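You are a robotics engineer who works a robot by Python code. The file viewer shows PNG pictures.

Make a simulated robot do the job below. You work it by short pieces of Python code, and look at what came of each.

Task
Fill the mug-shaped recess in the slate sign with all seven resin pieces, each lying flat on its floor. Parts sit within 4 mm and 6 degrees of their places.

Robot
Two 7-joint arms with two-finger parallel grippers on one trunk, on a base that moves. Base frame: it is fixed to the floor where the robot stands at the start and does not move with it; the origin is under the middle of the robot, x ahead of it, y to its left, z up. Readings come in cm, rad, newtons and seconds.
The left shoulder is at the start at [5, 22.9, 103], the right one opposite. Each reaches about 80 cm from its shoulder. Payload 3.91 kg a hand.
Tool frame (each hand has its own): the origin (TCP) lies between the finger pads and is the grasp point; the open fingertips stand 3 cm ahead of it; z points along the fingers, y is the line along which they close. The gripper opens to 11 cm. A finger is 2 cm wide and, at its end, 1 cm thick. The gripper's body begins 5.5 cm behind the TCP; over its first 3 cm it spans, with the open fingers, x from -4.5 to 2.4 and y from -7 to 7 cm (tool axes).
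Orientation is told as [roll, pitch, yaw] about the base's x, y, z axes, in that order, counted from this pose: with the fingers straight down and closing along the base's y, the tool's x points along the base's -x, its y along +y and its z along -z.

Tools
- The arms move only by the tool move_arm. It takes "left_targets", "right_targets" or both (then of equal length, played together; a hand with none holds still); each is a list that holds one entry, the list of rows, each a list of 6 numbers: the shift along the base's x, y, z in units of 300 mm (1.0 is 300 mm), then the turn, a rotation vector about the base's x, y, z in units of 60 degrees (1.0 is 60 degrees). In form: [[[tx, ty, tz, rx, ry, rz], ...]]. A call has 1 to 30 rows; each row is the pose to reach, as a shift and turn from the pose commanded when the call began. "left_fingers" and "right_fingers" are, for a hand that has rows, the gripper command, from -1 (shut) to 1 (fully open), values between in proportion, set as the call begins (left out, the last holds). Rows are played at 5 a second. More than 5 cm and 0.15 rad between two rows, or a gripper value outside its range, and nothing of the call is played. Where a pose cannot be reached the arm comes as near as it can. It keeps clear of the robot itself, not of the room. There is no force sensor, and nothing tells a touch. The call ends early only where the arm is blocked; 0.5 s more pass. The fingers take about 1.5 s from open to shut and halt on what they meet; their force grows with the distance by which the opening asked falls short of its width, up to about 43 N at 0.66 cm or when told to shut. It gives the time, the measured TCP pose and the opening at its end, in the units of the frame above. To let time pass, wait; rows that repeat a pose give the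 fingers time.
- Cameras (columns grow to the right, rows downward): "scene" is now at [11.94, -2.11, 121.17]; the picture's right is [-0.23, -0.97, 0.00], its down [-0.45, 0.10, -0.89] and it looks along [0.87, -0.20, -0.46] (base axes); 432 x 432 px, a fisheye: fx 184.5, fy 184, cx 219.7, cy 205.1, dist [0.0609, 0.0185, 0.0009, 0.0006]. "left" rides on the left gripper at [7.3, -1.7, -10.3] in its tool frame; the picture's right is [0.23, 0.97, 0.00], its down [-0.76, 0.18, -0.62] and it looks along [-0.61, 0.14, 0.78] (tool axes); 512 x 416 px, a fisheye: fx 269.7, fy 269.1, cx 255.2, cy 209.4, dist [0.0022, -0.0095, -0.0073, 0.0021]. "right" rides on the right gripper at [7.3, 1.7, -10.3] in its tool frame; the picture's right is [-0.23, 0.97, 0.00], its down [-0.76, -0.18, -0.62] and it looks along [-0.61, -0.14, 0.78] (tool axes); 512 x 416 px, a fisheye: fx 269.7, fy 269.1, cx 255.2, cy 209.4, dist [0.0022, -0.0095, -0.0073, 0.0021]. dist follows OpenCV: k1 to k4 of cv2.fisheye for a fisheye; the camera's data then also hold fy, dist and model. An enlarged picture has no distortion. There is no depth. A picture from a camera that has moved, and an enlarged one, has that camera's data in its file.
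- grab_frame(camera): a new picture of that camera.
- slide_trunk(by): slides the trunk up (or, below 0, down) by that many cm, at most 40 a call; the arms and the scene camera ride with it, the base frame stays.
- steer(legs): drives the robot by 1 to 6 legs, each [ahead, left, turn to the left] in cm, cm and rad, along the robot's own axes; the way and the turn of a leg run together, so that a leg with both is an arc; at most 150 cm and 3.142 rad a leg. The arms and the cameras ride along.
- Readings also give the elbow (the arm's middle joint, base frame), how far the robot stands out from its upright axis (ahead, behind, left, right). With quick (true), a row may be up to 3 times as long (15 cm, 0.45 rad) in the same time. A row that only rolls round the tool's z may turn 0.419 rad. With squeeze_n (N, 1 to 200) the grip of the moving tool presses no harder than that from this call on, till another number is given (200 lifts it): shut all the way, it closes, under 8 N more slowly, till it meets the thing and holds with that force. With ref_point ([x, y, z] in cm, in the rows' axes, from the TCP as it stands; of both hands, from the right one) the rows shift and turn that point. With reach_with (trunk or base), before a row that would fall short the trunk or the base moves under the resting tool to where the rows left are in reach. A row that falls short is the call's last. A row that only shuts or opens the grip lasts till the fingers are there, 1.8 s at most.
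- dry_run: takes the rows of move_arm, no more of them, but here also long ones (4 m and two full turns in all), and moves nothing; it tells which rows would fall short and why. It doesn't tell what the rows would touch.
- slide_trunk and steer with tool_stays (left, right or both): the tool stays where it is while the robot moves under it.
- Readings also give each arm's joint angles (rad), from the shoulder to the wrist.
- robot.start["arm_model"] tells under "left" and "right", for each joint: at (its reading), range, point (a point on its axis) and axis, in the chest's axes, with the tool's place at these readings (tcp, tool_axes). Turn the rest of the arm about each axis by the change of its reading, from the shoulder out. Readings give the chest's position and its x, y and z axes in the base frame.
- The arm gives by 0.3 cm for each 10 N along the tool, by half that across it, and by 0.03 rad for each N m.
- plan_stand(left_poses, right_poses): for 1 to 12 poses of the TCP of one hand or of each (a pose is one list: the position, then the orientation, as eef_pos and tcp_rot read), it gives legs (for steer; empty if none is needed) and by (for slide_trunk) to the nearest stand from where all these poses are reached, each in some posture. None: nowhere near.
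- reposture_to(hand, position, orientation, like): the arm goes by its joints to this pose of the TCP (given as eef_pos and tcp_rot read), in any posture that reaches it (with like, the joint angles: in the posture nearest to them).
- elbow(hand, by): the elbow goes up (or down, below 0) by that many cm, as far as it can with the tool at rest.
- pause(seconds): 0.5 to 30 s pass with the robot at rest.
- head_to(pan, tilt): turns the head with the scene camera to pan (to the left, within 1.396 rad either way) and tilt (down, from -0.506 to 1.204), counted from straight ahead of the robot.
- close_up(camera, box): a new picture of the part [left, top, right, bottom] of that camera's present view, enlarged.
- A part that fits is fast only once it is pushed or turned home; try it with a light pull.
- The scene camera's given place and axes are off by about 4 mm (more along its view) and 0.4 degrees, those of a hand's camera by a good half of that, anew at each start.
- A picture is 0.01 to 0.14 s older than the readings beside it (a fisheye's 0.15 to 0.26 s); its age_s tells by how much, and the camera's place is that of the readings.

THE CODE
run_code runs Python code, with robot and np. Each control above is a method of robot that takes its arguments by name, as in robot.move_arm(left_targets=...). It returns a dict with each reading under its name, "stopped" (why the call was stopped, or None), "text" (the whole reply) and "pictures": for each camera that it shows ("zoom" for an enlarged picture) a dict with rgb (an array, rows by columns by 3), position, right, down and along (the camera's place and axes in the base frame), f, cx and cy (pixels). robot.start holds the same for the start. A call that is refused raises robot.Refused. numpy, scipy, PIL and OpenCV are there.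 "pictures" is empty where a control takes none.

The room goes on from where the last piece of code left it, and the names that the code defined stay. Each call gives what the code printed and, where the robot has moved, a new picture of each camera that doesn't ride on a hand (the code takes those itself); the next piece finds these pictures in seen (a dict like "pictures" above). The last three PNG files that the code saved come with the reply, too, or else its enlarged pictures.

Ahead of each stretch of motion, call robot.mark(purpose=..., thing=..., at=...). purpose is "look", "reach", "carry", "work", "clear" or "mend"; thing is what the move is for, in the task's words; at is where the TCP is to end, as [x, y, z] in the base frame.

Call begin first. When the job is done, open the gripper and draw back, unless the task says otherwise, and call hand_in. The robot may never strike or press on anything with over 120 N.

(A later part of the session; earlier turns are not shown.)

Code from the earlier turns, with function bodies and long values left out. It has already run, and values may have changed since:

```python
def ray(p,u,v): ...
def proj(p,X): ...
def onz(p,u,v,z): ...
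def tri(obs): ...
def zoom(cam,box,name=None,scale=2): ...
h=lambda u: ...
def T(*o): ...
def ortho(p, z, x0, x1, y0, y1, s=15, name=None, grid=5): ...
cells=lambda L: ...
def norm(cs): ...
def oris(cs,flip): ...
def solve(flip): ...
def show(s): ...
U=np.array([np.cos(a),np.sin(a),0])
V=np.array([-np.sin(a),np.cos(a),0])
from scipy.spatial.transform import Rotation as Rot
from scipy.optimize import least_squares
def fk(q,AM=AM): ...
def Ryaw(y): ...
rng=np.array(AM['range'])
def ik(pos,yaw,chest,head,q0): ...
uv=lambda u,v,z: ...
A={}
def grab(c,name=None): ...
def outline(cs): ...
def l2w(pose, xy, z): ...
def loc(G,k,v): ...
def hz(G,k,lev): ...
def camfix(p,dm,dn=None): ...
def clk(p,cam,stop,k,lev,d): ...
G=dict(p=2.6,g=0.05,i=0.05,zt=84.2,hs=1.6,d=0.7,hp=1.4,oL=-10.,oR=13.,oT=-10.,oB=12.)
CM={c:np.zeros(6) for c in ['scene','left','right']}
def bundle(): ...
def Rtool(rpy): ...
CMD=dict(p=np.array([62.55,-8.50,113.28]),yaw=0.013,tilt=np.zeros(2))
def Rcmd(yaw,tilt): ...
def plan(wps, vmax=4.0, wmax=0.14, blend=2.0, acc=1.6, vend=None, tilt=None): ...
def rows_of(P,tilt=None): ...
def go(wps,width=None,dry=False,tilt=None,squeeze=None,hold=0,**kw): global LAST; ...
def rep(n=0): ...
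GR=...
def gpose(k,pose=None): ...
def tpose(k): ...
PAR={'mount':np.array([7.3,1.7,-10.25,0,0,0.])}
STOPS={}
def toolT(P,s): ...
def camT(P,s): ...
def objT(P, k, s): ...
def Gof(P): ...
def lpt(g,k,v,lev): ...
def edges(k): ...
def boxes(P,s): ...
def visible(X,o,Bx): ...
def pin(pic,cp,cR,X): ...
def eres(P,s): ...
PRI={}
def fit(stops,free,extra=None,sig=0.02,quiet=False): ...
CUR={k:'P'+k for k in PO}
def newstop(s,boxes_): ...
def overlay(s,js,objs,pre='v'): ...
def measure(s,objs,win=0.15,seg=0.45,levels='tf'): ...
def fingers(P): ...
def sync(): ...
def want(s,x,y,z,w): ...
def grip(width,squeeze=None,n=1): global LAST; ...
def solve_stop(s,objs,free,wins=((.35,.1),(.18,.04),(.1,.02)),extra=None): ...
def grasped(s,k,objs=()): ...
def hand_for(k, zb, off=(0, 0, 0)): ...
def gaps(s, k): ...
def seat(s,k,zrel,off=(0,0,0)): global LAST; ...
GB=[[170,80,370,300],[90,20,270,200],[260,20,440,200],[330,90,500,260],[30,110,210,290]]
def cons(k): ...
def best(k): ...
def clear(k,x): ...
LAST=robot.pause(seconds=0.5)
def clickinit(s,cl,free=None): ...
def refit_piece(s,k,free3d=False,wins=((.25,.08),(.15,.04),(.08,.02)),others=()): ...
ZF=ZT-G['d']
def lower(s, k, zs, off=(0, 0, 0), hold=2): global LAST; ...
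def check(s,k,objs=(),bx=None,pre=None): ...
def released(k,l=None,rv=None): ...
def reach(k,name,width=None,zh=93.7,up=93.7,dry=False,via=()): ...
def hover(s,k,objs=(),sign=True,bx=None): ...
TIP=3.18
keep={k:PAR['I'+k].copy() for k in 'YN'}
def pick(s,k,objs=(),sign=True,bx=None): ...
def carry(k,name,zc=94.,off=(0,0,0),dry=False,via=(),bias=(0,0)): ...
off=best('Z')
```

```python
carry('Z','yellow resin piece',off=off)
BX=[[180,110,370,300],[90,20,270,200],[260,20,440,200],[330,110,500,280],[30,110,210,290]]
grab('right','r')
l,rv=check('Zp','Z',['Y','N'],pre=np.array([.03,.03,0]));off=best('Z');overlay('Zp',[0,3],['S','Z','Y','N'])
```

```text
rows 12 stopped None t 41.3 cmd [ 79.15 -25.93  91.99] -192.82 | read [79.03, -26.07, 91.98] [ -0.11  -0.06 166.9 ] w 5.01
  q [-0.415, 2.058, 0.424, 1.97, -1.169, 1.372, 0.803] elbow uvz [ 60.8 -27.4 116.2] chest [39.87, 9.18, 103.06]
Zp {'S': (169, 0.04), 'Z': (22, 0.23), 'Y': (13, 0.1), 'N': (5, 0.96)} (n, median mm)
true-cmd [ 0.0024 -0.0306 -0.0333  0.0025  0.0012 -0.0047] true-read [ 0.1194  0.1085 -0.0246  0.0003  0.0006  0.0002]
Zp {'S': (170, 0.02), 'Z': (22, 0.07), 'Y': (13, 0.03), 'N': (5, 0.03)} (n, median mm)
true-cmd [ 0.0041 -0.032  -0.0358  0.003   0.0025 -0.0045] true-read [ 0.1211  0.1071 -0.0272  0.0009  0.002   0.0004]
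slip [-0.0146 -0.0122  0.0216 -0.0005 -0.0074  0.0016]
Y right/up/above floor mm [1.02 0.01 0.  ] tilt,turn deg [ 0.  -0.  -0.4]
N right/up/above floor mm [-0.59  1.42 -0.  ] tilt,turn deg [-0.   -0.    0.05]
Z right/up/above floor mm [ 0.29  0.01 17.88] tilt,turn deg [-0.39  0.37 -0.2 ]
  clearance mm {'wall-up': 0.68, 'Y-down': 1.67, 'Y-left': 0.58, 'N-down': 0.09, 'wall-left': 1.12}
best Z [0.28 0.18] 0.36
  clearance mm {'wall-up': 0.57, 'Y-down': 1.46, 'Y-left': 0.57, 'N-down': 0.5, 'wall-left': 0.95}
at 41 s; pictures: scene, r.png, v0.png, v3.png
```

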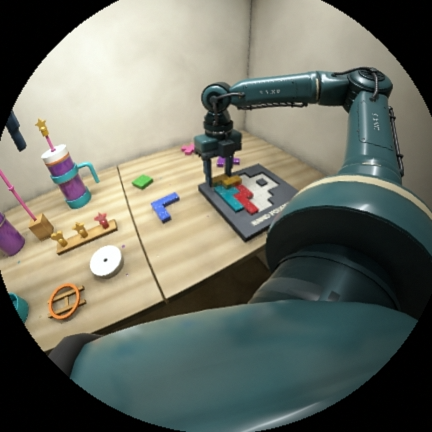

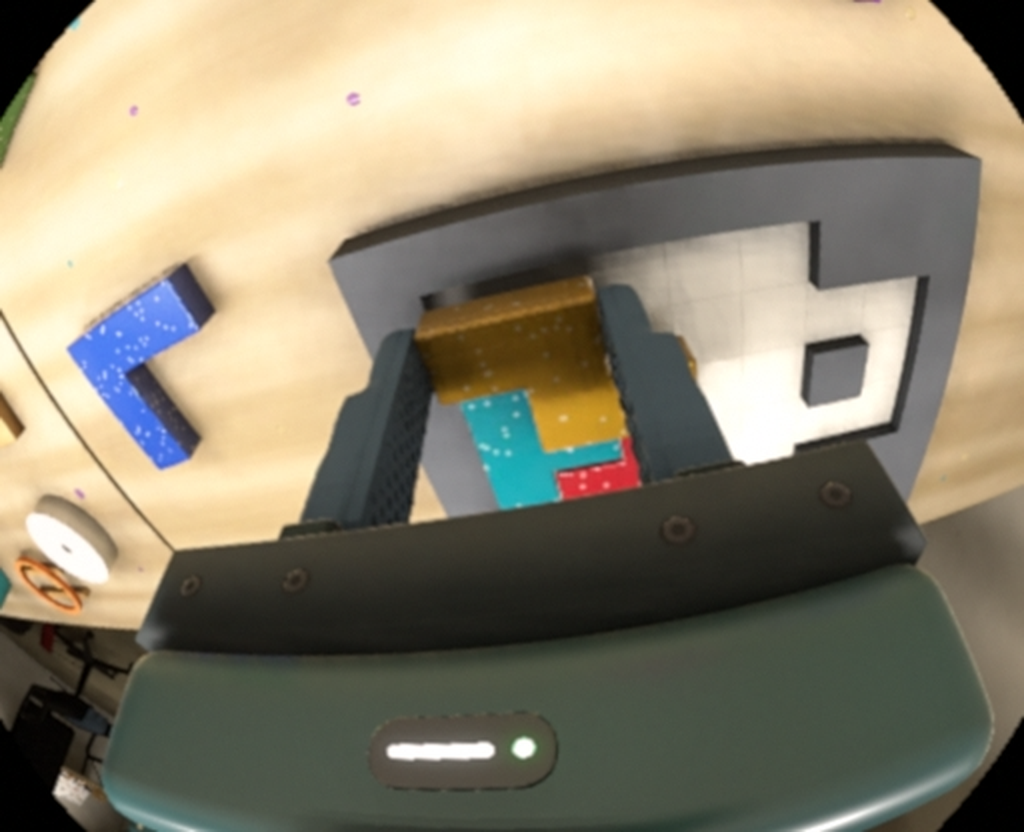

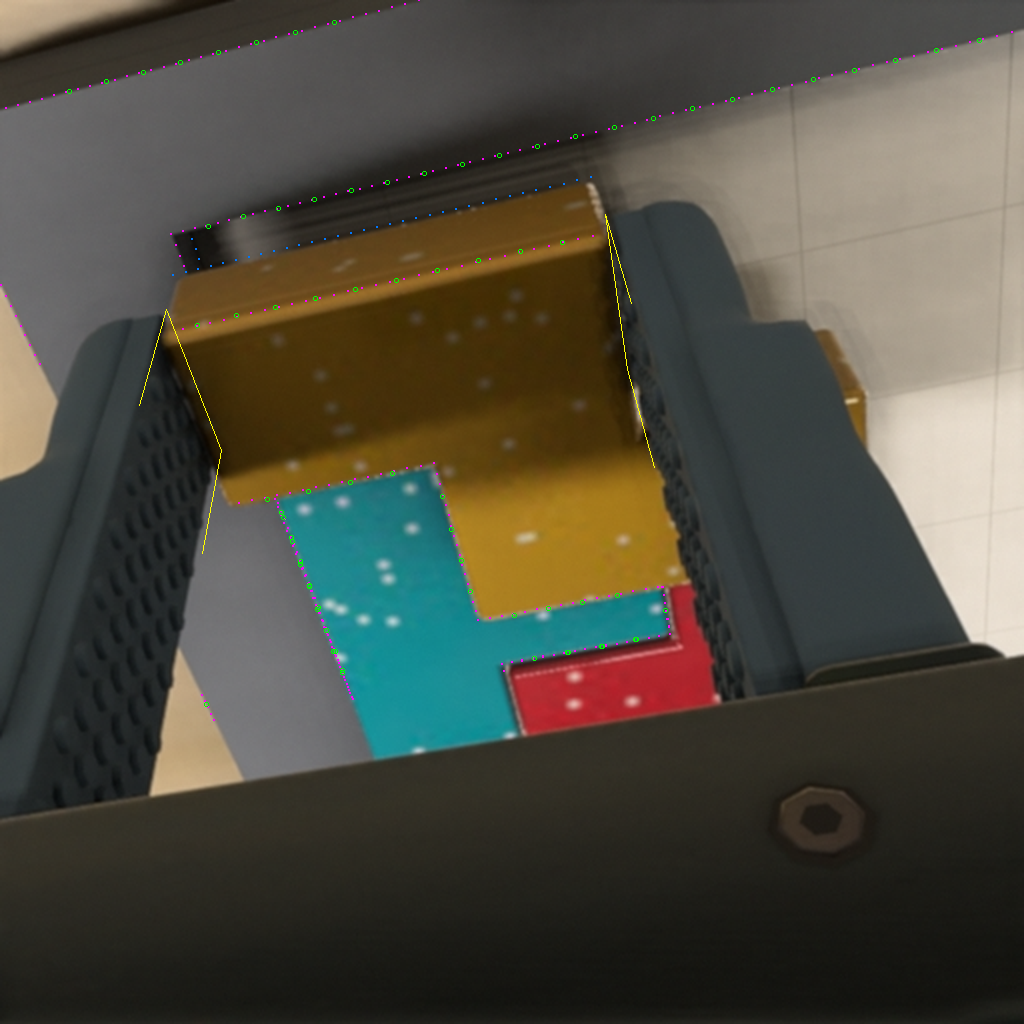

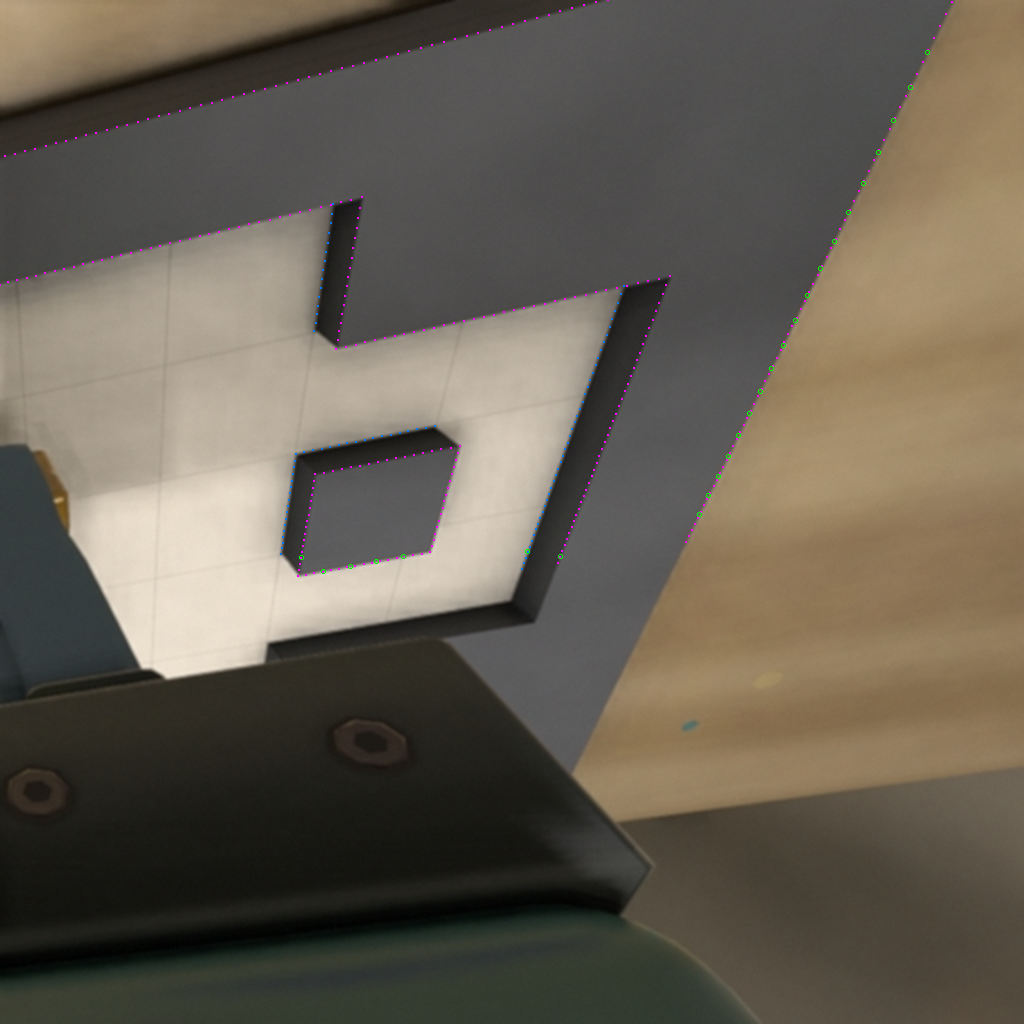

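```python
PAR['IY']=np.array([.097,.074,0,0,0,-.0066]);PAR['IN']=np.array([-.01,.02,0,0,0,0.])
def check(s,k,objs=(),bx=None,pre=None):
    newstop(s,BX if bx is None else bx);ls=STOPS['_last'];STOPS['_last']=s
    PAR['T'+s][:3]+=(PAR['T'+ls]-STOPS[ls]['read'])[:3] if pre is None else pre
    solve_stop(s,['S',k],['T'+s]+([CUR[k]] if CUR[k][0]=='I' else []),wins=((.22,.08),(.14,.04)))
    solve_stop(s,['S',k,*objs],['T'+s,CUR[k],*[CUR[o] for o in objs]],wins=((.12,.025),(.08,.015)))
    if CUR[k][0]=='H': print('slip',PAR['H'+k]-PRI['H'+k][0])
    for o in objs:
        if CUR[o][0]=='I': gaps(s,o)
    l,rv=gaps(s,k);clear(k,np.r_[l[:2],rv[2]]);return l,rv
off=np.array([.04,0,-.002]);clear('Z',off)
lower('Zp','Z',[1.6,1.3,1.05],off)
l,rv=check('Zm','Z');overlay('Zm',[0],['S','Z','Y','N'])
```

```text
clearance mm {'wall-up': 0.75, 'Y-down': 0.88, 'Y-left': 0.76, 'N-down': 1.38, 'wall-left': 1.23}
Z right/up/above floor mm [ 0.29  0.01 17.88] tilt,turn deg [-0.39  0.37 -0.2 ]
rows 5 stopped None t 42.4 cmd [ 79.14 -25.94  91.25] -192.73 | read [79.24, -25.81, 91.35] [ -0.06  -0.17 167.36] w 5.01
  q [-0.429, 2.054, 0.419, 1.977, -1.182, 1.353, 0.798] elbow uvz [ 61.4 -27.7 116. ] chest [39.87, 9.18, 103.06]
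Zm {'S': (163, 0.04), 'Z': (22, 0.04)} (n, median mm)
true-cmd [ 0.0487 -0.018  -0.0168  0.0025  0.0025  0.0023] true-read [-0.0492 -0.1467 -0.1157  0.0009 -0.0002  0.0007]
Zm {'S': (159, 0.02), 'Z': (22, 0.08)} (n, median mm)
true-cmd [ 0.0503 -0.0258 -0.0174  0.0029  0.0026  0.002 ] true-read [-0.0476 -0.1546 -0.1163  0.0013 -0.0001  0.0004]
slip [-0.0072 -0.0138  0.0233 -0.0005 -0.0075  0.0021]
Z right/up/above floor mm [ 0.33  0.44 10.7 ] tilt,turn deg [-0.41  0.36  0.29]
  clearance mm {'wall-up': 0.32, 'Y-down': 1.05, 'Y-left': 0.69, 'N-down': 1.97, 'wall-left': 1.03}
at 42 s; pictures: scene, v0.png
```

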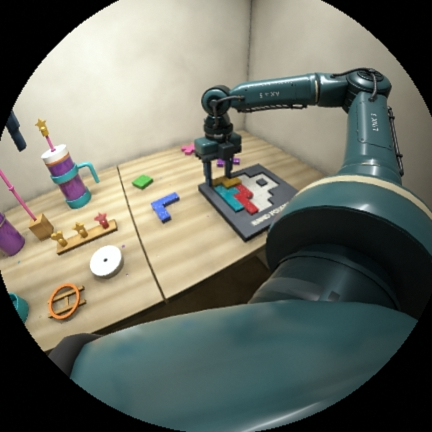

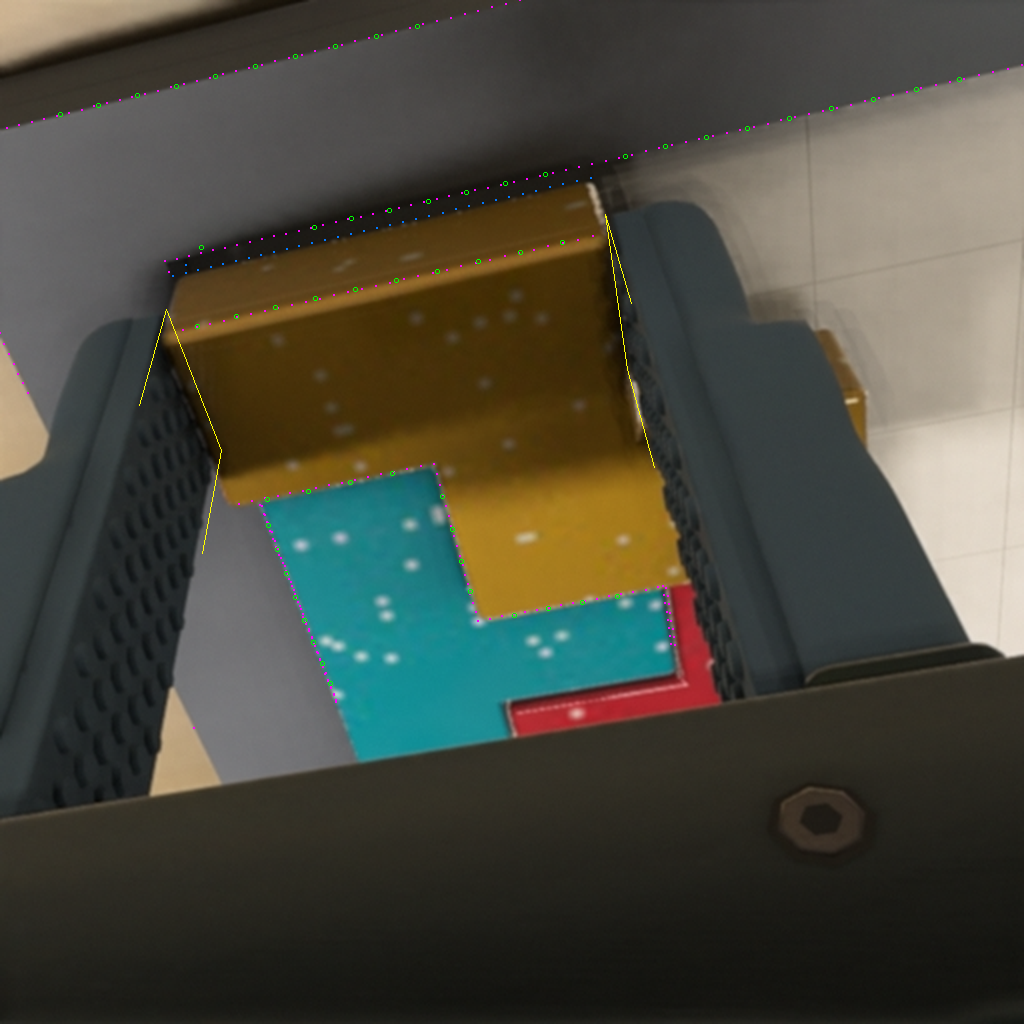

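```python
lower('Zm','Z',[1.0,.7,.4,.17],np.array([.02,-.01,.002]),hold=2)
l,rv=check('Zd','Z');overlay('Zd',[0],['S','Z','Y','N'])
```

```text
Z right/up/above floor mm [ 0.33  0.44 10.7 ] tilt,turn deg [-0.41  0.36  0.29]
rows 6 stopped None t 43.7 cmd [ 79.09 -25.92  90.35] -192.90 | read [79.14, -25.99, 90.34] [ -0.06  -0.06 166.9 ] w 5.01
  q [-0.445, 2.053, 0.408, 1.983, -1.197, 1.33, 0.812] elbow uvz [ 61.4 -27.5 115.8] chest [39.87, 9.18, 103.06]
Zd {'S': (140, 0.04), 'Z': (22, 0.12)} (n, median mm)
true-cmd [ 0.0783 -0.0993 -0.0493  0.0016  0.0008 -0.0035] true-read [ 0.0328 -0.0292 -0.0386  0.0004  0.     -0.    ]
Zd {'S': (137, 0.03), 'Z': (22, 0.06)} (n, median mm)
true-cmd [ 0.0781 -0.1039 -0.0408  0.0026  0.0012 -0.0034] true-read [ 0.0326 -0.0338 -0.0301  0.0014  0.0005  0.    ]
slip [ 0.0028  0.0126  0.0208 -0.0009 -0.0065  0.002 ]
Z right/up/above floor mm [1.08 0.22 1.42] tilt,turn deg [-0.27  0.38 -0.2 ]
  clearance mm {'wall-up': 0.47, 'Y-down': 1.16, 'Y-left': 1.45, 'N-down': 1.55, 'wall-left': 1.91}
at 44 s; pictures: scene, v0.png
```

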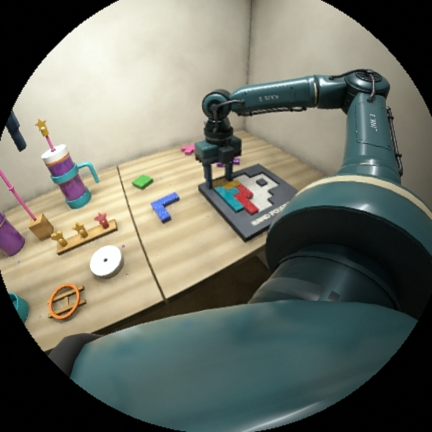

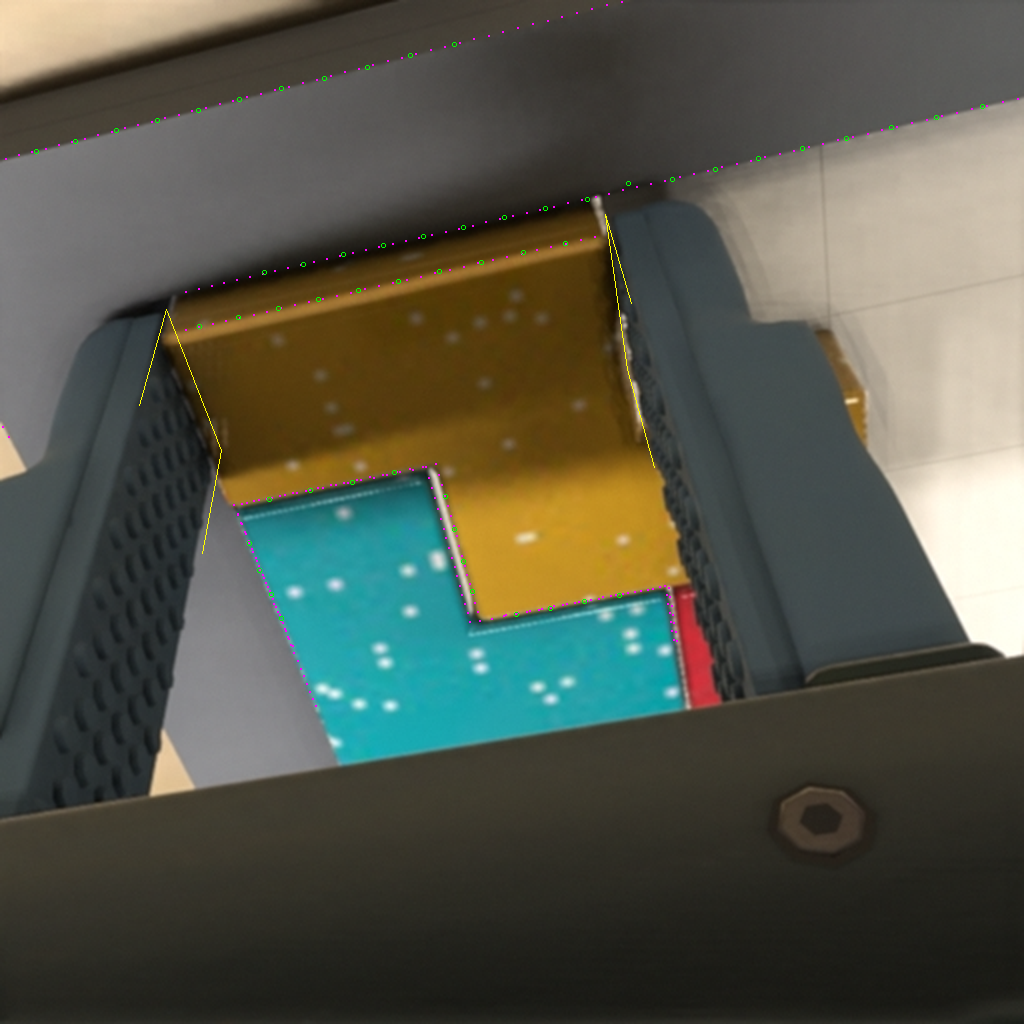

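```python
lower('Zd','Z',[.12],np.array([-.01,.02,-.002]),hold=2)
l,rv=check('Ze','Z')
```

```text
Z right/up/above floor mm [1.08 0.22 1.42] tilt,turn deg [-0.27  0.38 -0.2 ]
rows 3 stopped None t 44.4 cmd [ 79.12 -25.8   90.33] -192.81 | read [79.1, -25.83, 90.27] [ -0.06  -0.06 166.9 ] w 5.01
  q [-0.447, 2.056, 0.41, 1.986, -1.196, 1.328, 0.815] elbow uvz [ 61.4 -27.3 115.8] chest [39.87, 9.18, 103.06]
Ze {'S': (141, 0.05), 'Z': (22, 0.05)} (n, median mm)
true-cmd [ 0.0537 -0.0857 -0.0345  0.0011  0.0009 -0.0048] true-read [ 0.0697 -0.0567  0.0242 -0.0001  0.0001  0.0002]
Ze {'S': (141, 0.03), 'Z': (22, 0.07)} (n, median mm)
true-cmd [ 0.062  -0.0807 -0.023   0.0017  0.0015 -0.005 ] true-read [ 0.0779 -0.0517  0.0358  0.0005  0.0007  0.    ]
slip [ 0.0032  0.0021  0.0199 -0.0013 -0.0062  0.0011]
Z right/up/above floor mm [-0.38 -0.03  1.38] tilt,turn deg [-0.25  0.35 -0.26]
  clearance mm {'wall-up': 0.69, 'Y-down': 0.94, 'Y-left': -0.02, 'N-down': 1.26, 'wall-left': 0.45}
at 44 s; pictures: scene, 189_zoom.png, 190_zoom.png, 191_zoom.png
```

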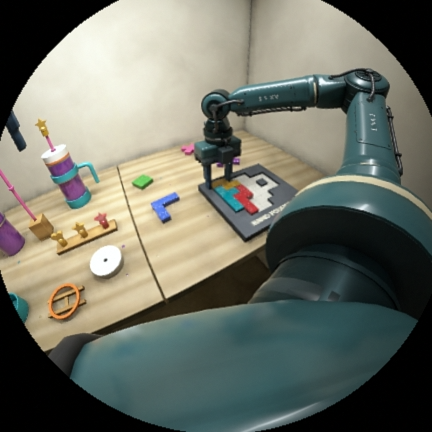

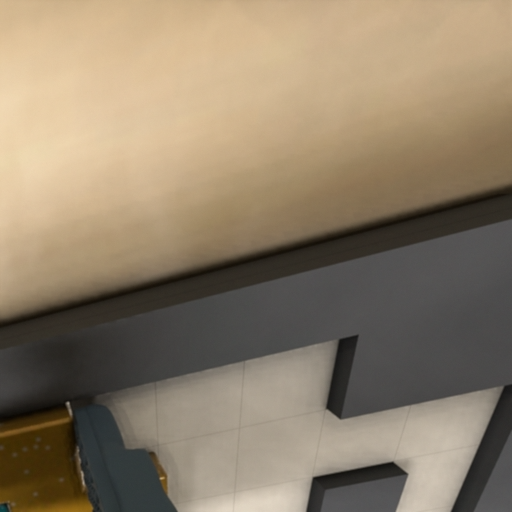

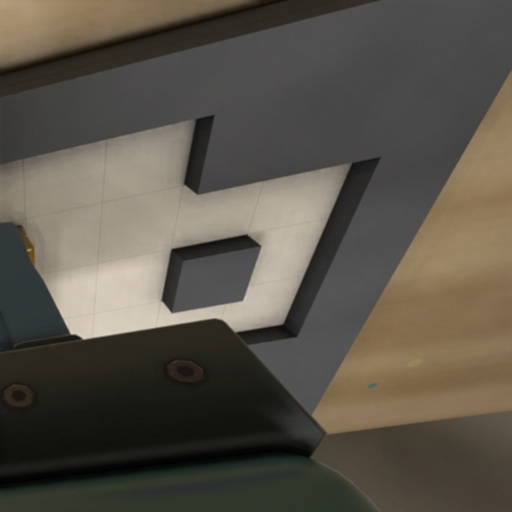

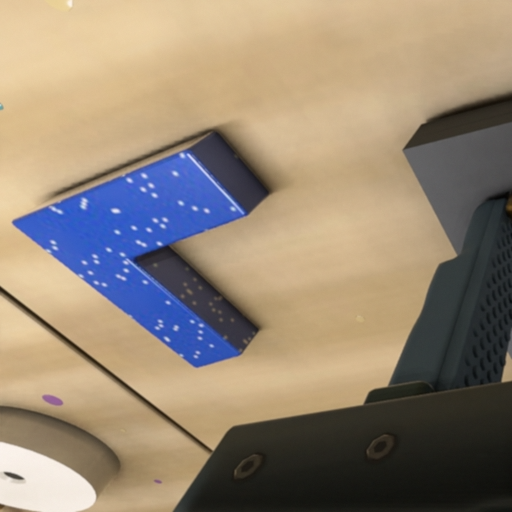

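```python
robot.mark(purpose='clear',thing='yellow resin piece',at=[*map(float,CMD['p'][:2]),93.7])
grip(7.0);released('Z',l,rv)
check('Zr','Z');overlay('Zr',[0],['S','Z','Y','N'])
PAR['PO'][5]-=np.pi/2;sync();GR['O']=((3.53,5.0),-90,5.0)
print(gpose('O'));reach('O','green resin piece',dry=True)
for px in [(97,183),(93,165)]: print(ray(camfix(seen['scene'],CM['scene']),*px))
X,e=tri([(camfix(seen['scene'],CM['scene']),97,183),(camfix(A['l'],CM['left']),h(281),h(410))]);print('handle tip',X,e,X@U,X@V)
```

```text
rows 1 stopped None t 45.2 cmd [ 79.12 -25.8   90.33] -192.81 | read [79.1, -25.83, 90.27] [ -0.06  -0.06 166.9 ] w 7.03
  q [-0.447, 2.056, 0.41, 1.986, -1.196, 1.326, 0.815] elbow uvz [ 61.4 -27.3 115.8] chest [39.87, 9.18, 103.06]
Zr {'S': (145, 0.06), 'Z': (34, 0.23)} (n, median mm)
true-cmd [ 0.0457 -0.0802 -0.0601  0.0004  0.001  -0.0046] true-read [ 0.0617 -0.0512 -0.0013 -0.0008  0.0002  0.0004]
Zr {'S': (140, 0.03), 'Z': (33, 0.12)} (n, median mm)
true-cmd [ 0.0589 -0.0617 -0.0322  0.001   0.0015 -0.0043] true-read [ 0.0749 -0.0328  0.0265 -0.0002  0.0008  0.0007]
Z right/up/above floor mm [-0.59 -0.53  0.  ] tilt,turn deg [-0.    0.   -0.22]
  clearance mm {'wall-up': 1.21, 'Y-down': 0.42, 'Y-left': -0.23, 'N-down': 0.78, 'wall-left': 0.24}
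(np.float64(97.4675037052281), np.float64(-11.755545992846505), np.float64(-2.8603927337158215))
12 right hand would fall short: row 9, 10, 11, 12 (row 9: joint 1, 2 at its end (1 is at the shoulder); short by 1.2 cm and 0.017 rad; another posture of the arm reaches the last pose; with reach_with the robot looks for a place from which the rows are in reach)
[ 0.8873 -0.031  -0.4602]
[ 0.9234 -0.0512 -0.3803]
handle tip [105.8074   1.078   89.0366] [np.float64(0.2851485322179116), np.float64(0.28514853221791636)] 102.85308418930275 24.851893500595892
at 45 s; pictures: scene, v0.png
```

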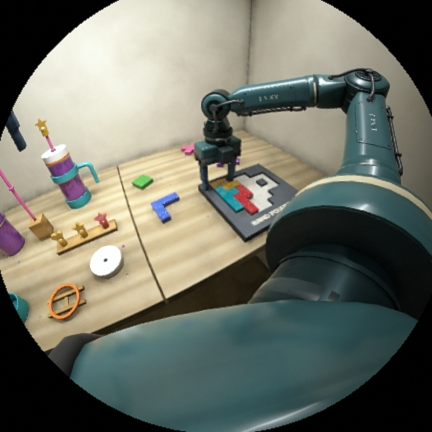

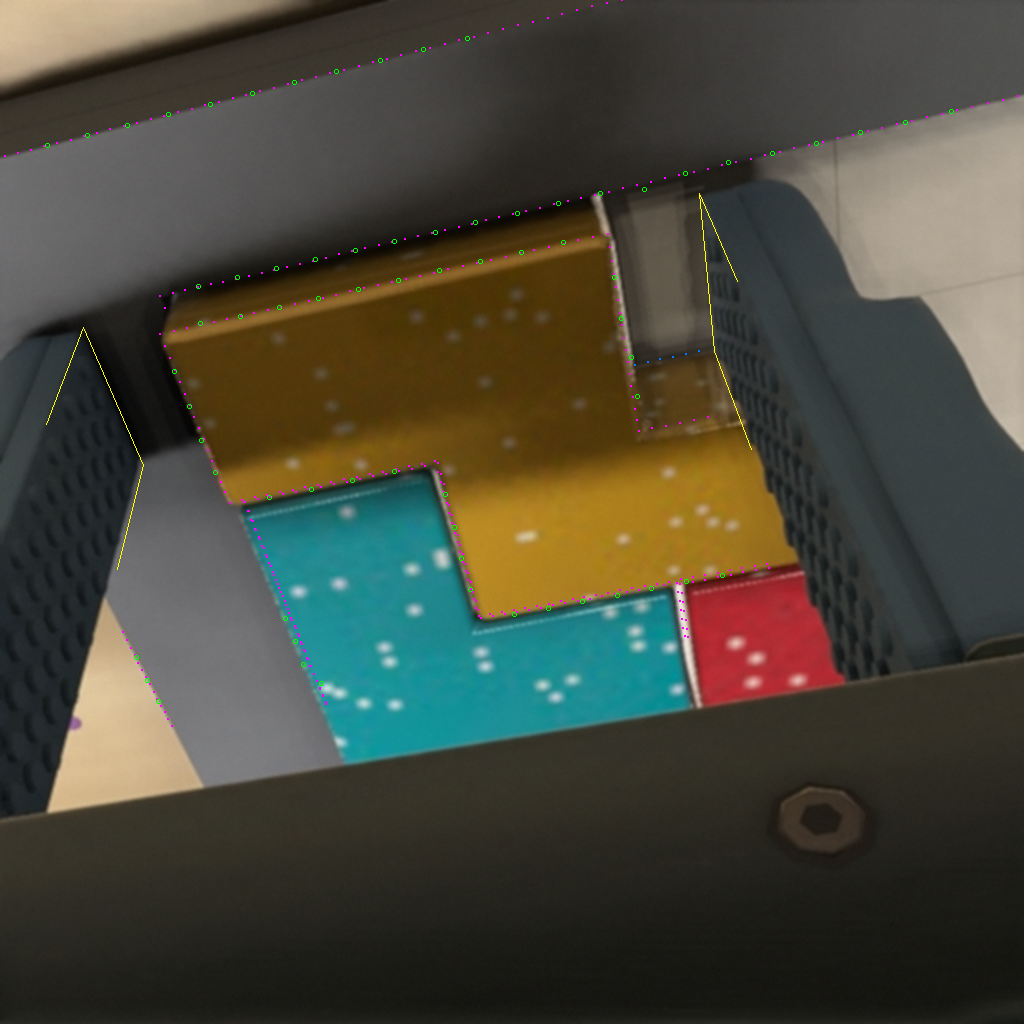

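```python
PAR['PX'][5]+=np.pi/2;sync()
targets={}
for k in 'OTXV':
    a_=gpose(k);b_=gpose(k,tpose(k));print(k,np.round(a_[:2],1),round(np.degrees(a_[2])),np.round(b_[:2],1),round(np.degrees(b_[2])))
    targets[k+'p']=[(a_[0],a_[1],z,a_[2]) for z in(88.9,93.7)];targets[k+'t']=[(b_[0],b_[1],z,b_[2]) for z in(90.3,)]
rg=rng.copy();rg[0,1]=0.9;rg[1,0]=1.45
def margin(pose,chest,head):
    Rh=Rot.from_euler('z',head).as_matrix();pt=Rh.T@(np.array(pose[:3])-chest);Rt=Rh.T@Ryaw(pose[3])
    def f(q):
        p,R,_=fk(q);m=np.minimum(q-rng[:,0],rng[:,1]-q)
        return np.r_[p-pt,30*Rot.from_matrix(R@Rt.T).as_rotvec(),.1*np.exp(-m/.12)]
    q0=np.array([-.5,2.2,.4,1.7,-1.1,1.3,np.clip(-np.pi-(pose[3]-head-.5),-2.9,2.9)])
    r_=least_squares(f,q0,bounds=(rg[:,0],rg[:,1]),max_nfev=40);q=r_.x;e=np.linalg.norm(r_.fun[:6])
    return (np.minimum(q-rng[:,0],rng[:,1]-q).min() if e<.1 else -e),q,Rh@fk(q)[2][3]+chest
for c,hd_ in [((39.9,9.2,103),.013),((39.9,9.2,103),.26),((42,7,103),.26),((44,6,103),.26),((44,9,103),.15),((47,9,103),.1),((42,9,103),.35),((44,6,113),.26),((44,9,113),.26)]:
    out=[]
    for n,ps in targets.items():
        ms=[margin(p,np.array(c,float),hd_) for p in ps];out.append(f"{n} {min(m[0] for m in ms):.2f}(v{ms[0][2]@V:.0f})")
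    print(c,hd_,'u=%.1f'%(np.array(c)@U),' '.join(out))
```

```text
O [ 97.5 -11.8] -164 [ 66.1 -29.8] -102
T [ 88.1 -39.9] -53 [ 75.  -31.6] -102
X [105.3 -36.1] -57 [ 69.4 -33.1] -102
V [ 85.2 -11.6] -97 [ 70.8 -38.7] -192
(39.9, 9.2, 103) 0.013 u=36.8 Op -1.94(v-12) Ot 0.16(v-33) Tp 0.40(v-24) Tt 0.47(v-31) Xp -4.93(v-13) Xt 0.33(v-32) Vp 0.16(v-17) Vt 0.52(v-32)
(39.9, 9.2, 103) 0.26 u=36.8 Op 0.25(v-11) Ot 0.05(v-26) Tp 0.56(v-25) Tt 0.35(v-29) Xp 0.00(v-8) Xt 0.17(v-27) Vp 0.41(v-18) Vt 0.22(v-28)
(42, 7, 103) 0.26 u=39.3 Op 0.26(v-13) Ot -0.81(v-27) Tp 0.55(v-28) Tt 0.24(v-30) Xp 0.20(v-13) Xt 0.10(v-28) Vp 0.38(v-19) Vt 0.14(v-29)
(44, 6, 103) 0.26 u=41.5 Op 0.28(v-14) Ot -2.67(v-27) Tp 0.53(v-29) Tt 0.16(v-31) Xp 0.32(v-16) Xt 0.02(v-27) Vp 0.30(v-19) Vt 0.06(v-28)
(44, 9, 103) 0.15 u=40.8 Op 0.19(v-12) Ot 0.00(v-26) Tp 0.56(v-28) Tt 0.27(v-30) Xp 0.11(v-12) Xt 0.16(v-28) Vp 0.33(v-18) Vt 0.26(v-29)
(47, 9, 103) 0.1 u=43.8 Op 0.18(v-13) Ot -1.22(v-26) Tp 0.56(v-29) Tt 0.21(v-30) Xp 0.17(v-14) Xt 0.11(v-27) Vp 0.32(v-19) Vt 0.23(v-28)
(42, 9, 103) 0.35 u=38.9 Op 0.36(v-12) Ot -3.80(v-24) Tp 0.46(v-24) Tt 0.16(v-26) Xp 0.34(v-12) Xt -1.55(v-24) Vp 0.31(v-20) Vt -0.20(v-24)
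(44, 6, 113) 0.26 u=41.5 Op 0.17(v-11) Ot -3.01(v-30) Tp 0.61(v-28) Tt 0.14(v-31) Xp 0.12(v-13) Xt 0.04(v-30) Vp 0.29(v-16) Vt 0.23(v-30)
(44, 9, 113) 0.26 u=40.8 Op 0.21(v-10) Ot -0.95(v-26) Tp 0.61(v-25) Tt 0.21(v-28) Xp 0.08(v-10) Xt 0.12(v-27) Vp 0.28(v-15) Vt 0.22(v-27)
at 45 s; pictures: none, as the robot has not moved
```

```python
for c,hd_ in [((39.9,9.2,103),.16),((39.9,9.2,103),.2),((39.9,9.2,103),.23),((38.5,9.2,103),.26),((44,7,103),.2),((45,7,103),.2),((45,5,103),.2),((41,12,103),.2),((43,13,103),.2),((45,14,103),.15)]:
    out=[]
    for n,ps in targets.items():
        ms=[margin(p,np.array(c,float),hd_) for p in ps];out.append(f"{n} {min(m[0] for m in ms):.2f}(v{ms[0][2]@V:.0f})")
    print(c,hd_,'u=%.1f'%(np.array(c)@U),' '.join(out))
print(margin(targets['Ot'][0],np.array([39.9,9.2,103]),.2))
```

```text
(39.9, 9.2, 103) 0.16 u=36.8 Op 0.12(v-11) Ot 0.10(v-29) Tp 0.54(v-26) Tt 0.39(v-31) Xp -1.64(v-8) Xt 0.26(v-30) Vp 0.29(v-17) Vt 0.40(v-31)
(39.9, 9.2, 103) 0.2 u=36.8 Op 0.17(v-11) Ot 0.08(v-28) Tp 0.54(v-26) Tt 0.37(v-30) Xp -0.96(v-8) Xt 0.25(v-29) Vp 0.33(v-17) Vt 0.33(v-29)
(39.9, 9.2, 103) 0.23 u=36.8 Op 0.21(v-11) Ot 0.08(v-27) Tp 0.55(v-26) Tt 0.36(v-30) Xp -0.47(v-7) Xt 0.23(v-28) Vp 0.36(v-17) Vt 0.27(v-29)
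(38.5, 9.2, 103) 0.26 u=35.4 Op 0.22(v-10) Ot 0.10(v-27) Tp 0.55(v-25) Tt 0.39(v-29) Xp -1.10(v-7) Xt 0.23(v-28) Vp 0.38(v-17) Vt 0.27(v-29)
(44, 7, 103) 0.2 u=41.3 Op 0.22(v-13) Ot -1.57(v-27) Tp 0.56(v-29) Tt 0.20(v-31) Xp 0.21(v-15) Xt 0.09(v-29) Vp 0.35(v-19) Vt 0.17(v-29)
(45, 7, 103) 0.2 u=42.3 Op 0.24(v-14) Ot -2.08(v-26) Tp 0.56(v-29) Tt 0.17(v-31) Xp 0.25(v-16) Xt 0.07(v-28) Vp 0.31(v-19) Vt 0.13(v-28)
(45, 5, 103) 0.2 u=42.7 Op 0.20(v-15) Ot -3.35(v-29) Tp 0.56(v-31) Tt 0.13(v-33) Xp 0.26(v-18) Xt 0.02(v-30) Vp 0.30(v-19) Vt 0.13(v-30)
(41, 12, 103) 0.2 u=37.2 Op 0.24(v-10) Ot 0.11(v-24) Tp 0.54(v-24) Tt 0.41(v-27) Xp -0.98(v-6) Xt 0.23(v-26) Vp 0.41(v-17) Vt 0.29(v-26)
(43, 13, 103) 0.2 u=39.0 Op 0.29(v-10) Ot 0.01(v-21) Tp 0.56(v-23) Tt 0.38(v-25) Xp 0.03(v-6) Xt 0.15(v-23) Vp 0.39(v-18) Vt 0.22(v-24)
(45, 14, 103) 0.15 u=40.7 Op 0.29(v-11) Ot 0.02(v-20) Tp 0.56(v-23) Tt 0.37(v-25) Xp 0.06(v-7) Xt 0.16(v-22) Vp 0.36(v-17) Vt 0.24(v-23)
(np.float64(0.08428464706387606), array([ 0.9   ,  2.3819, -0.9752,  2.429 , -1.1869,  1.2812, -1.0222]), array([ 38.1303, -37.5272, 117.145 ]))
at 45 s; pictures: none, as the robot has not moved
```

```python
go([(*CMD['p'][:2],94.,CMD['yaw'])],vmax=3,acc=2)
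x,y,w=gpose('O');robot.mark(purpose='reach',thing='green resin piece',at=[float(x),float(y),88.9])
def steer(legs):
    global LAST
    b0=np.array(LAST['robot x, y, heading']);a0=np.arctan2(LAST['chest axes'][0][1],LAST['chest axes'][0][0])
    LAST=robot.steer(legs=legs);b1=np.array(LAST['robot x, y, heading']);a1=np.arctan2(LAST['chest axes'][0][1],LAST['chest axes'][0][0])
    d=a1-a0;CMD['p']=np.r_[b1[:2],0]+Rot.from_euler('z',d).apply(CMD['p']-np.r_[b0[:2],0]);CMD['yaw']+=d
    print(b0,b1,LAST['left_eef_pos']);rep()
steer([[0,0,0.18]])
go([(x,y,93.7,w)],dry=True)
```

```text
rows 3 stopped None t 46.2 cmd [ 79.12 -25.8   94.  ] -192.81 | read [78.88, -25.88, 94.13] [ -0.06   0.   166.9 ] w 7.03
  q [-0.368, 2.072, 0.433, 1.958, -1.129, 1.415, 0.792] elbow uvz [ 60.4 -27.2 117. ] chest [39.87, 9.18, 103.06]
[39.82  9.    0.01] [39.66   9.11   0.194] [78.96, 23.46, 115.38]
rows 0 stopped None t 47.4 cmd [ 84.52 -18.14  94.  ] -182.56 | read [84.45, -18.3, 94.06] [  0.06   0.   177.22] w 7.03
  q [-0.37, 2.072, 0.433, 1.957, -1.129, 1.415, 0.792] elbow uvz [ 68.2 -22.2 117. ] chest [39.83, 9.16, 103.06]
6 every row is in reach
at 47 s; pictures: scene
```

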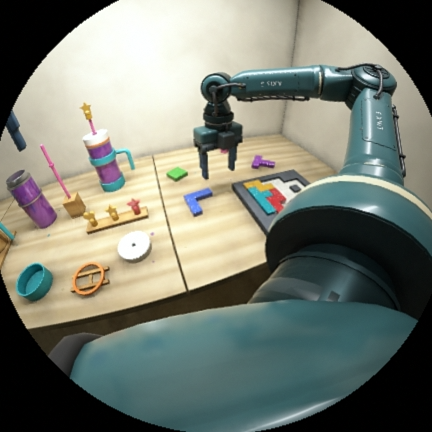

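```python
go([(x,y,93.7,w)],vmax=4,acc=1.5,vend=1.0,hold=2)
grab('right','r')
hover('Oh','O',['V'],sign=True);overlay('Oh',[0],['S','O','V'])
```

```text
rows 9 stopped None t 49.3 cmd [ 97.47 -11.76  93.7 ] -163.89 | read [97.5, -11.87, 93.83] [   0.06    0.17 -164.1 ] w 7.03
  q [-0.836, 2.463, 0.667, 1.398, -0.948, 1.339, 0.3] elbow uvz [ 76.1  -9.9 118.5] chest [39.84, 9.18, 103.06]
Oh {'O': (40, 0.05)} (n, median mm)
true-cmd [ 0.0725 -0.0745  0.13   -0.0001 -0.0032 -0.0036] true-read [0.04 0.04 0.   0.   0.   0.  ]
Oh {'O': (40, 0.03), 'V': (5, 0.02)} (n, median mm)
true-cmd [ 0.0308 -0.1158  0.1091 -0.0001 -0.0033 -0.0036] true-read [-0.0017 -0.0014 -0.0209  0.0001 -0.0001  0.    ]
O pose [ 98.9752 -11.2559   0.      -0.       0.      -1.3075] change [ 0.1843  0.1174  0.     -0.      0.     -0.0179]
at 49 s; pictures: scene, r.png, v0.png
```

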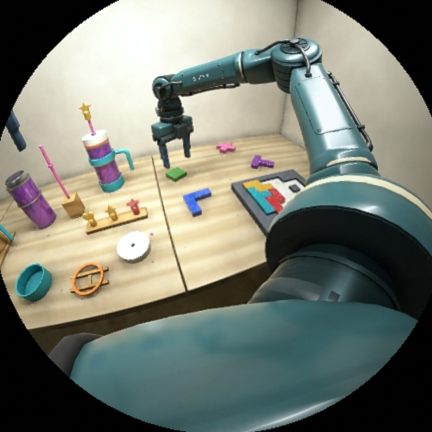

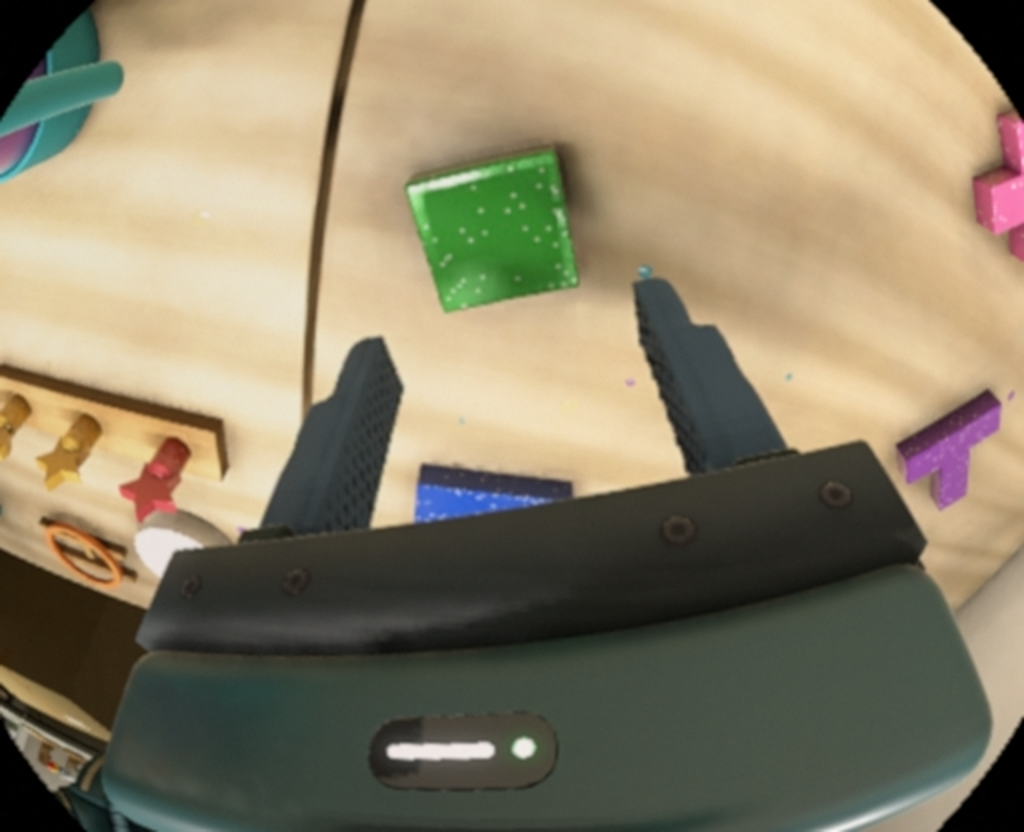

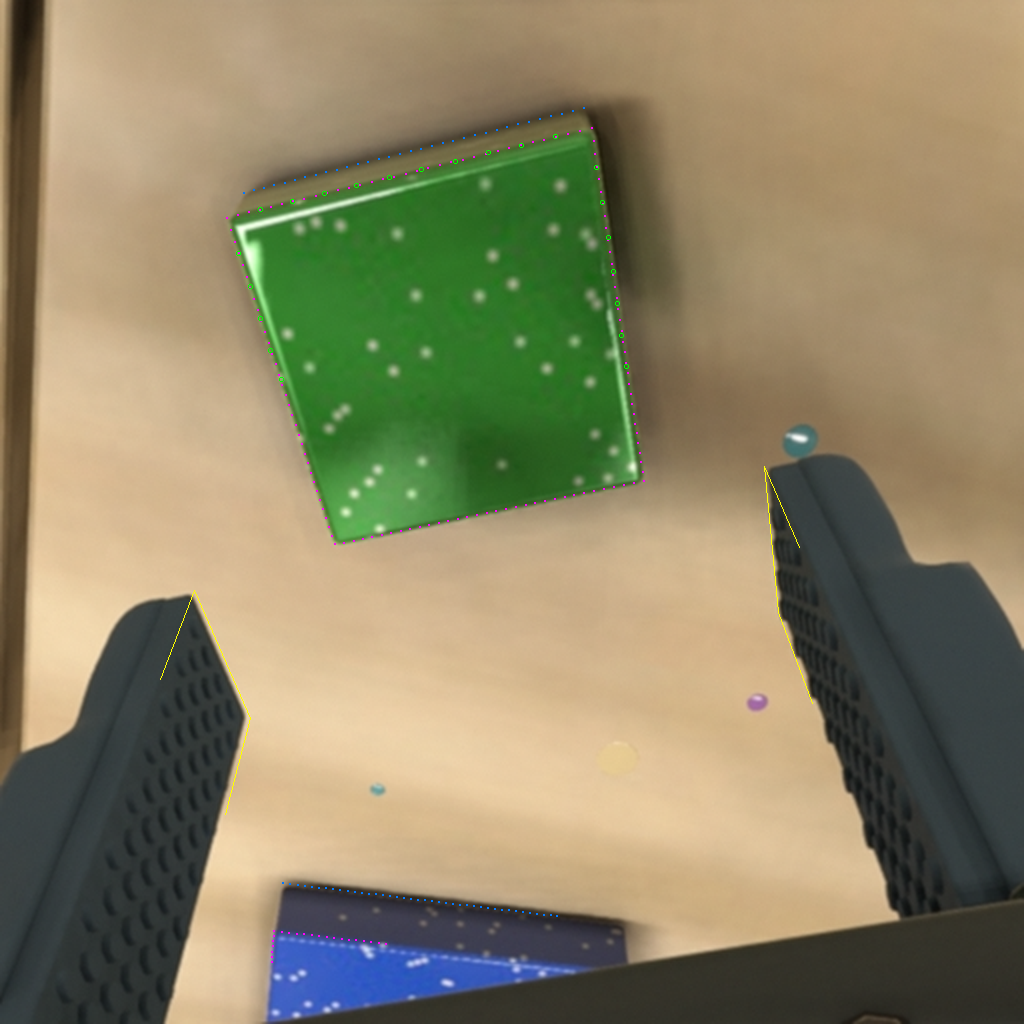

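```python
pick('Oh','O',[],sign=False);overlay('Og',[0],['O'])
off=best('O');carry('O','green resin piece',off=off,dry=True)
```

```text
rows 5 stopped None t 50.7 cmd [ 97.61 -11.5   88.79] -164.71 | read [97.58, -11.74, 88.73] [   0.06    0.11 -165.07] w 7.03
  q [-0.92, 2.456, 0.654, 1.429, -0.988, 1.236, 0.344] elbow uvz [ 77.3  -9.8 116.5] chest [39.82, 9.09, 102.92]
rows 1 stopped None t 52.4 cmd [ 97.61 -11.5   88.79] -164.71 | read [97.58, -11.74, 88.73] [   0.06    0.11 -165.07] w 5.05
  q [-0.92, 2.457, 0.654, 1.429, -0.988, 1.237, 0.344] elbow uvz [ 77.3  -9.8 116.5] chest [39.82, 9.09, 102.92]
Og {'O': (30, 0.04)} (n, median mm)
true-cmd [-0.0315 -0.2342  0.0053 -0.0003 -0.0024 -0.0063] true-read [ 0.0029  0.0073  0.0643  0.0002 -0.0002 -0.    ]
moved by [-0.0654 -0.1215 -0.     -0.      0.      0.0052] held [-1.3649 -0.005  -3.9292 -0.0009 -0.0022  1.5787] tip above bottom 0.9292137956730313
best O [-0.42  0.18] -0.18
  clearance mm {'N-up': 1.6, 'N-left': 1.26, 'wall-down': 0.93, 'wall-right': 1.25}
18 right hand would fall short: row 13, 14, 15, 16 (row 13: joint 1, 6 at its end (1 is at the shoulder); short by 2.2 cm and 0.07 rad; another posture of the arm reaches the last pose; with reach_with the robot looks for a place from which the rows are in reach)
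at 52 s; pictures: scene, v0.png
```

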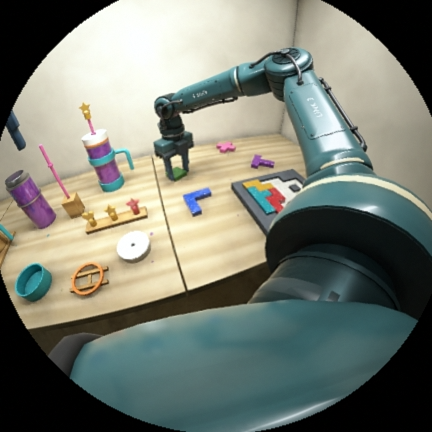

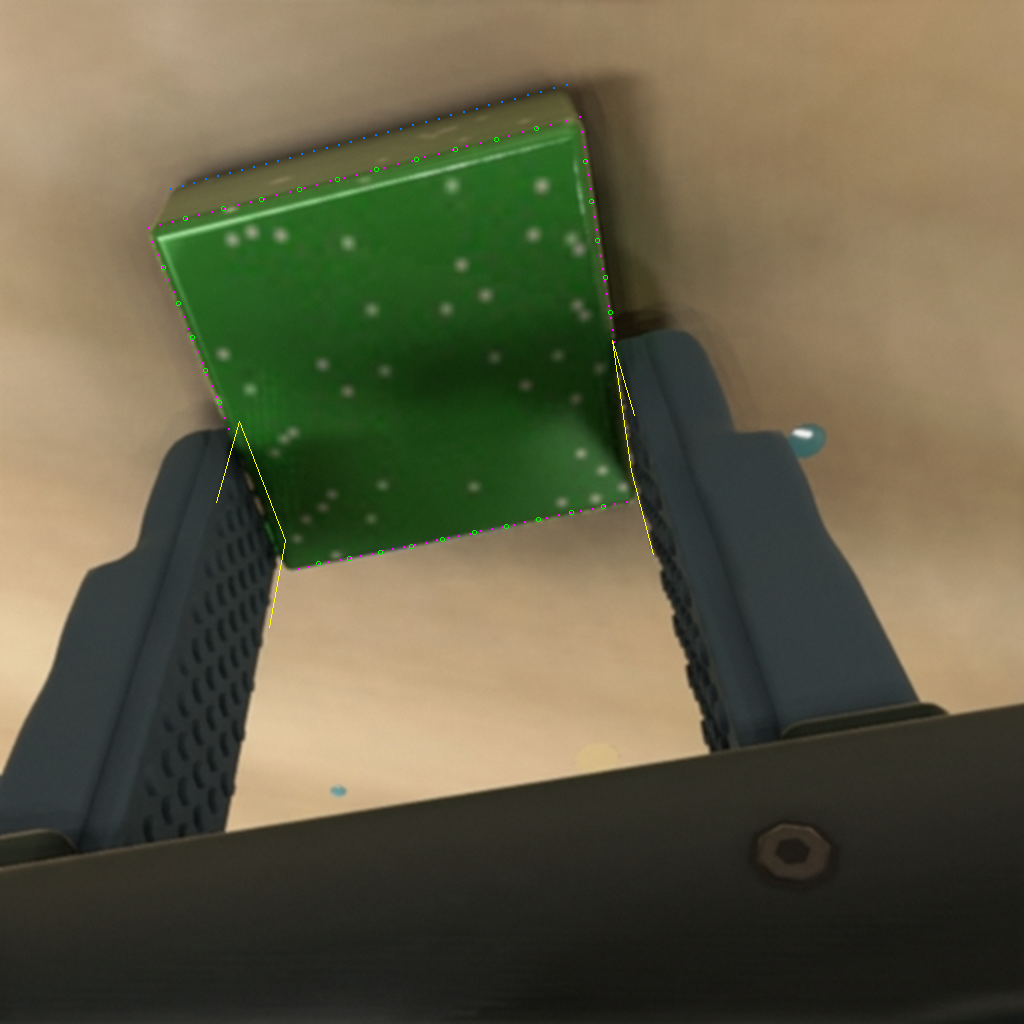

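```python
tg=hand_for('O',ZF+1.8,off);print(tg)
def tryp(name,wps,**kw):
    print(name,end=': ');go(wps,dry=True,**{**dict(vmax=3.5,acc=1.3,vend=.7,blend=1.5),**kw})
p0_=CMD['p'];w0=CMD['yaw']
for zc in (93,96):
    tryp(f'z{zc}',[(*p0_[:2],zc,w0),(tg[0],tg[1],zc,tg[3]),tg])
tryp('slow',[(*p0_[:2],93,w0),(tg[0],tg[1],93,tg[3]),tg],vmax=2)
tryp('via right',[(*p0_[:2],93,w0),(82,-34,93,-2.2),(tg[0],tg[1],93,tg[3]),tg])
tryp('via right2',[(*p0_[:2],93,w0),(75,-40,93,-2.0),(tg[0],tg[1],93,tg[3]),tg])
tryp('via left',[(*p0_[:2],93,w0),(72,-15,93,-2.2),(tg[0],tg[1],93,tg[3]),tg])
tryp('turn first',[(*p0_[:2],93,w0),(85,-19,93,tg[3]),(tg[0],tg[1],93,tg[3]),tg])
tryp('turn last',[(*p0_[:2],93,w0),(72,-27,93,w0),(tg[0],tg[1],93,tg[3]),tg])
```

```text
(np.float64(66.12156149042161), np.float64(-29.717003049239), np.float64(91.94634589428377), np.float64(-1.7958187751240968))
z93: 16 right hand would fall short: row 14, 15 (row 14: joint 1, 6 at its end (1 is at the shoulder); short by 0.9 cm and 0.017 rad; another posture of the arm reaches the last pose; with reach_with the robot looks for a place from which the rows are in reach)
z96: 18 right hand would fall short: row 13, 14, 15, 16, 17, 18 (row 13: joint 1, 6 at its end (1 is at the shoulder); short by 2.3 cm and 0.07 rad; another posture of the arm reaches the last pose; with reach_with the robot looks for a place from which the rows are in reach)
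slow: 23 every row is in reach
via right: 18 right hand would fall short: row 15, 16, 17, 18 (row 15: joint 1, 6 at its end (1 is at the shoulder); short by 0.8 cm and 0.017 rad; another posture of the arm reaches the last pose; with reach_with the robot looks for a place from which the rows are in reach)
via right2: 20 every row is in reach
via left: 17 right hand would fall short: row 15, 16 (row 15: joint 1, 6 at its end (1 is at the shoulder); short by 1.5 cm and 0.035 rad; another posture of the arm reaches the last pose; with reach_with the robot looks for a place from which the rows are in reach)
turn first: 19 right hand would fall short: row 17, 18, 19 (row 17: joint 1, 6 at its end (1 is at the shoulder); short by 1.5 cm and 0.0 rad; another posture of the arm reaches the last pose; with reach_with the robot looks for a place from which the rows are in reach)
turn last: 22 every row is in reach
at 52 s; pictures: scene
```

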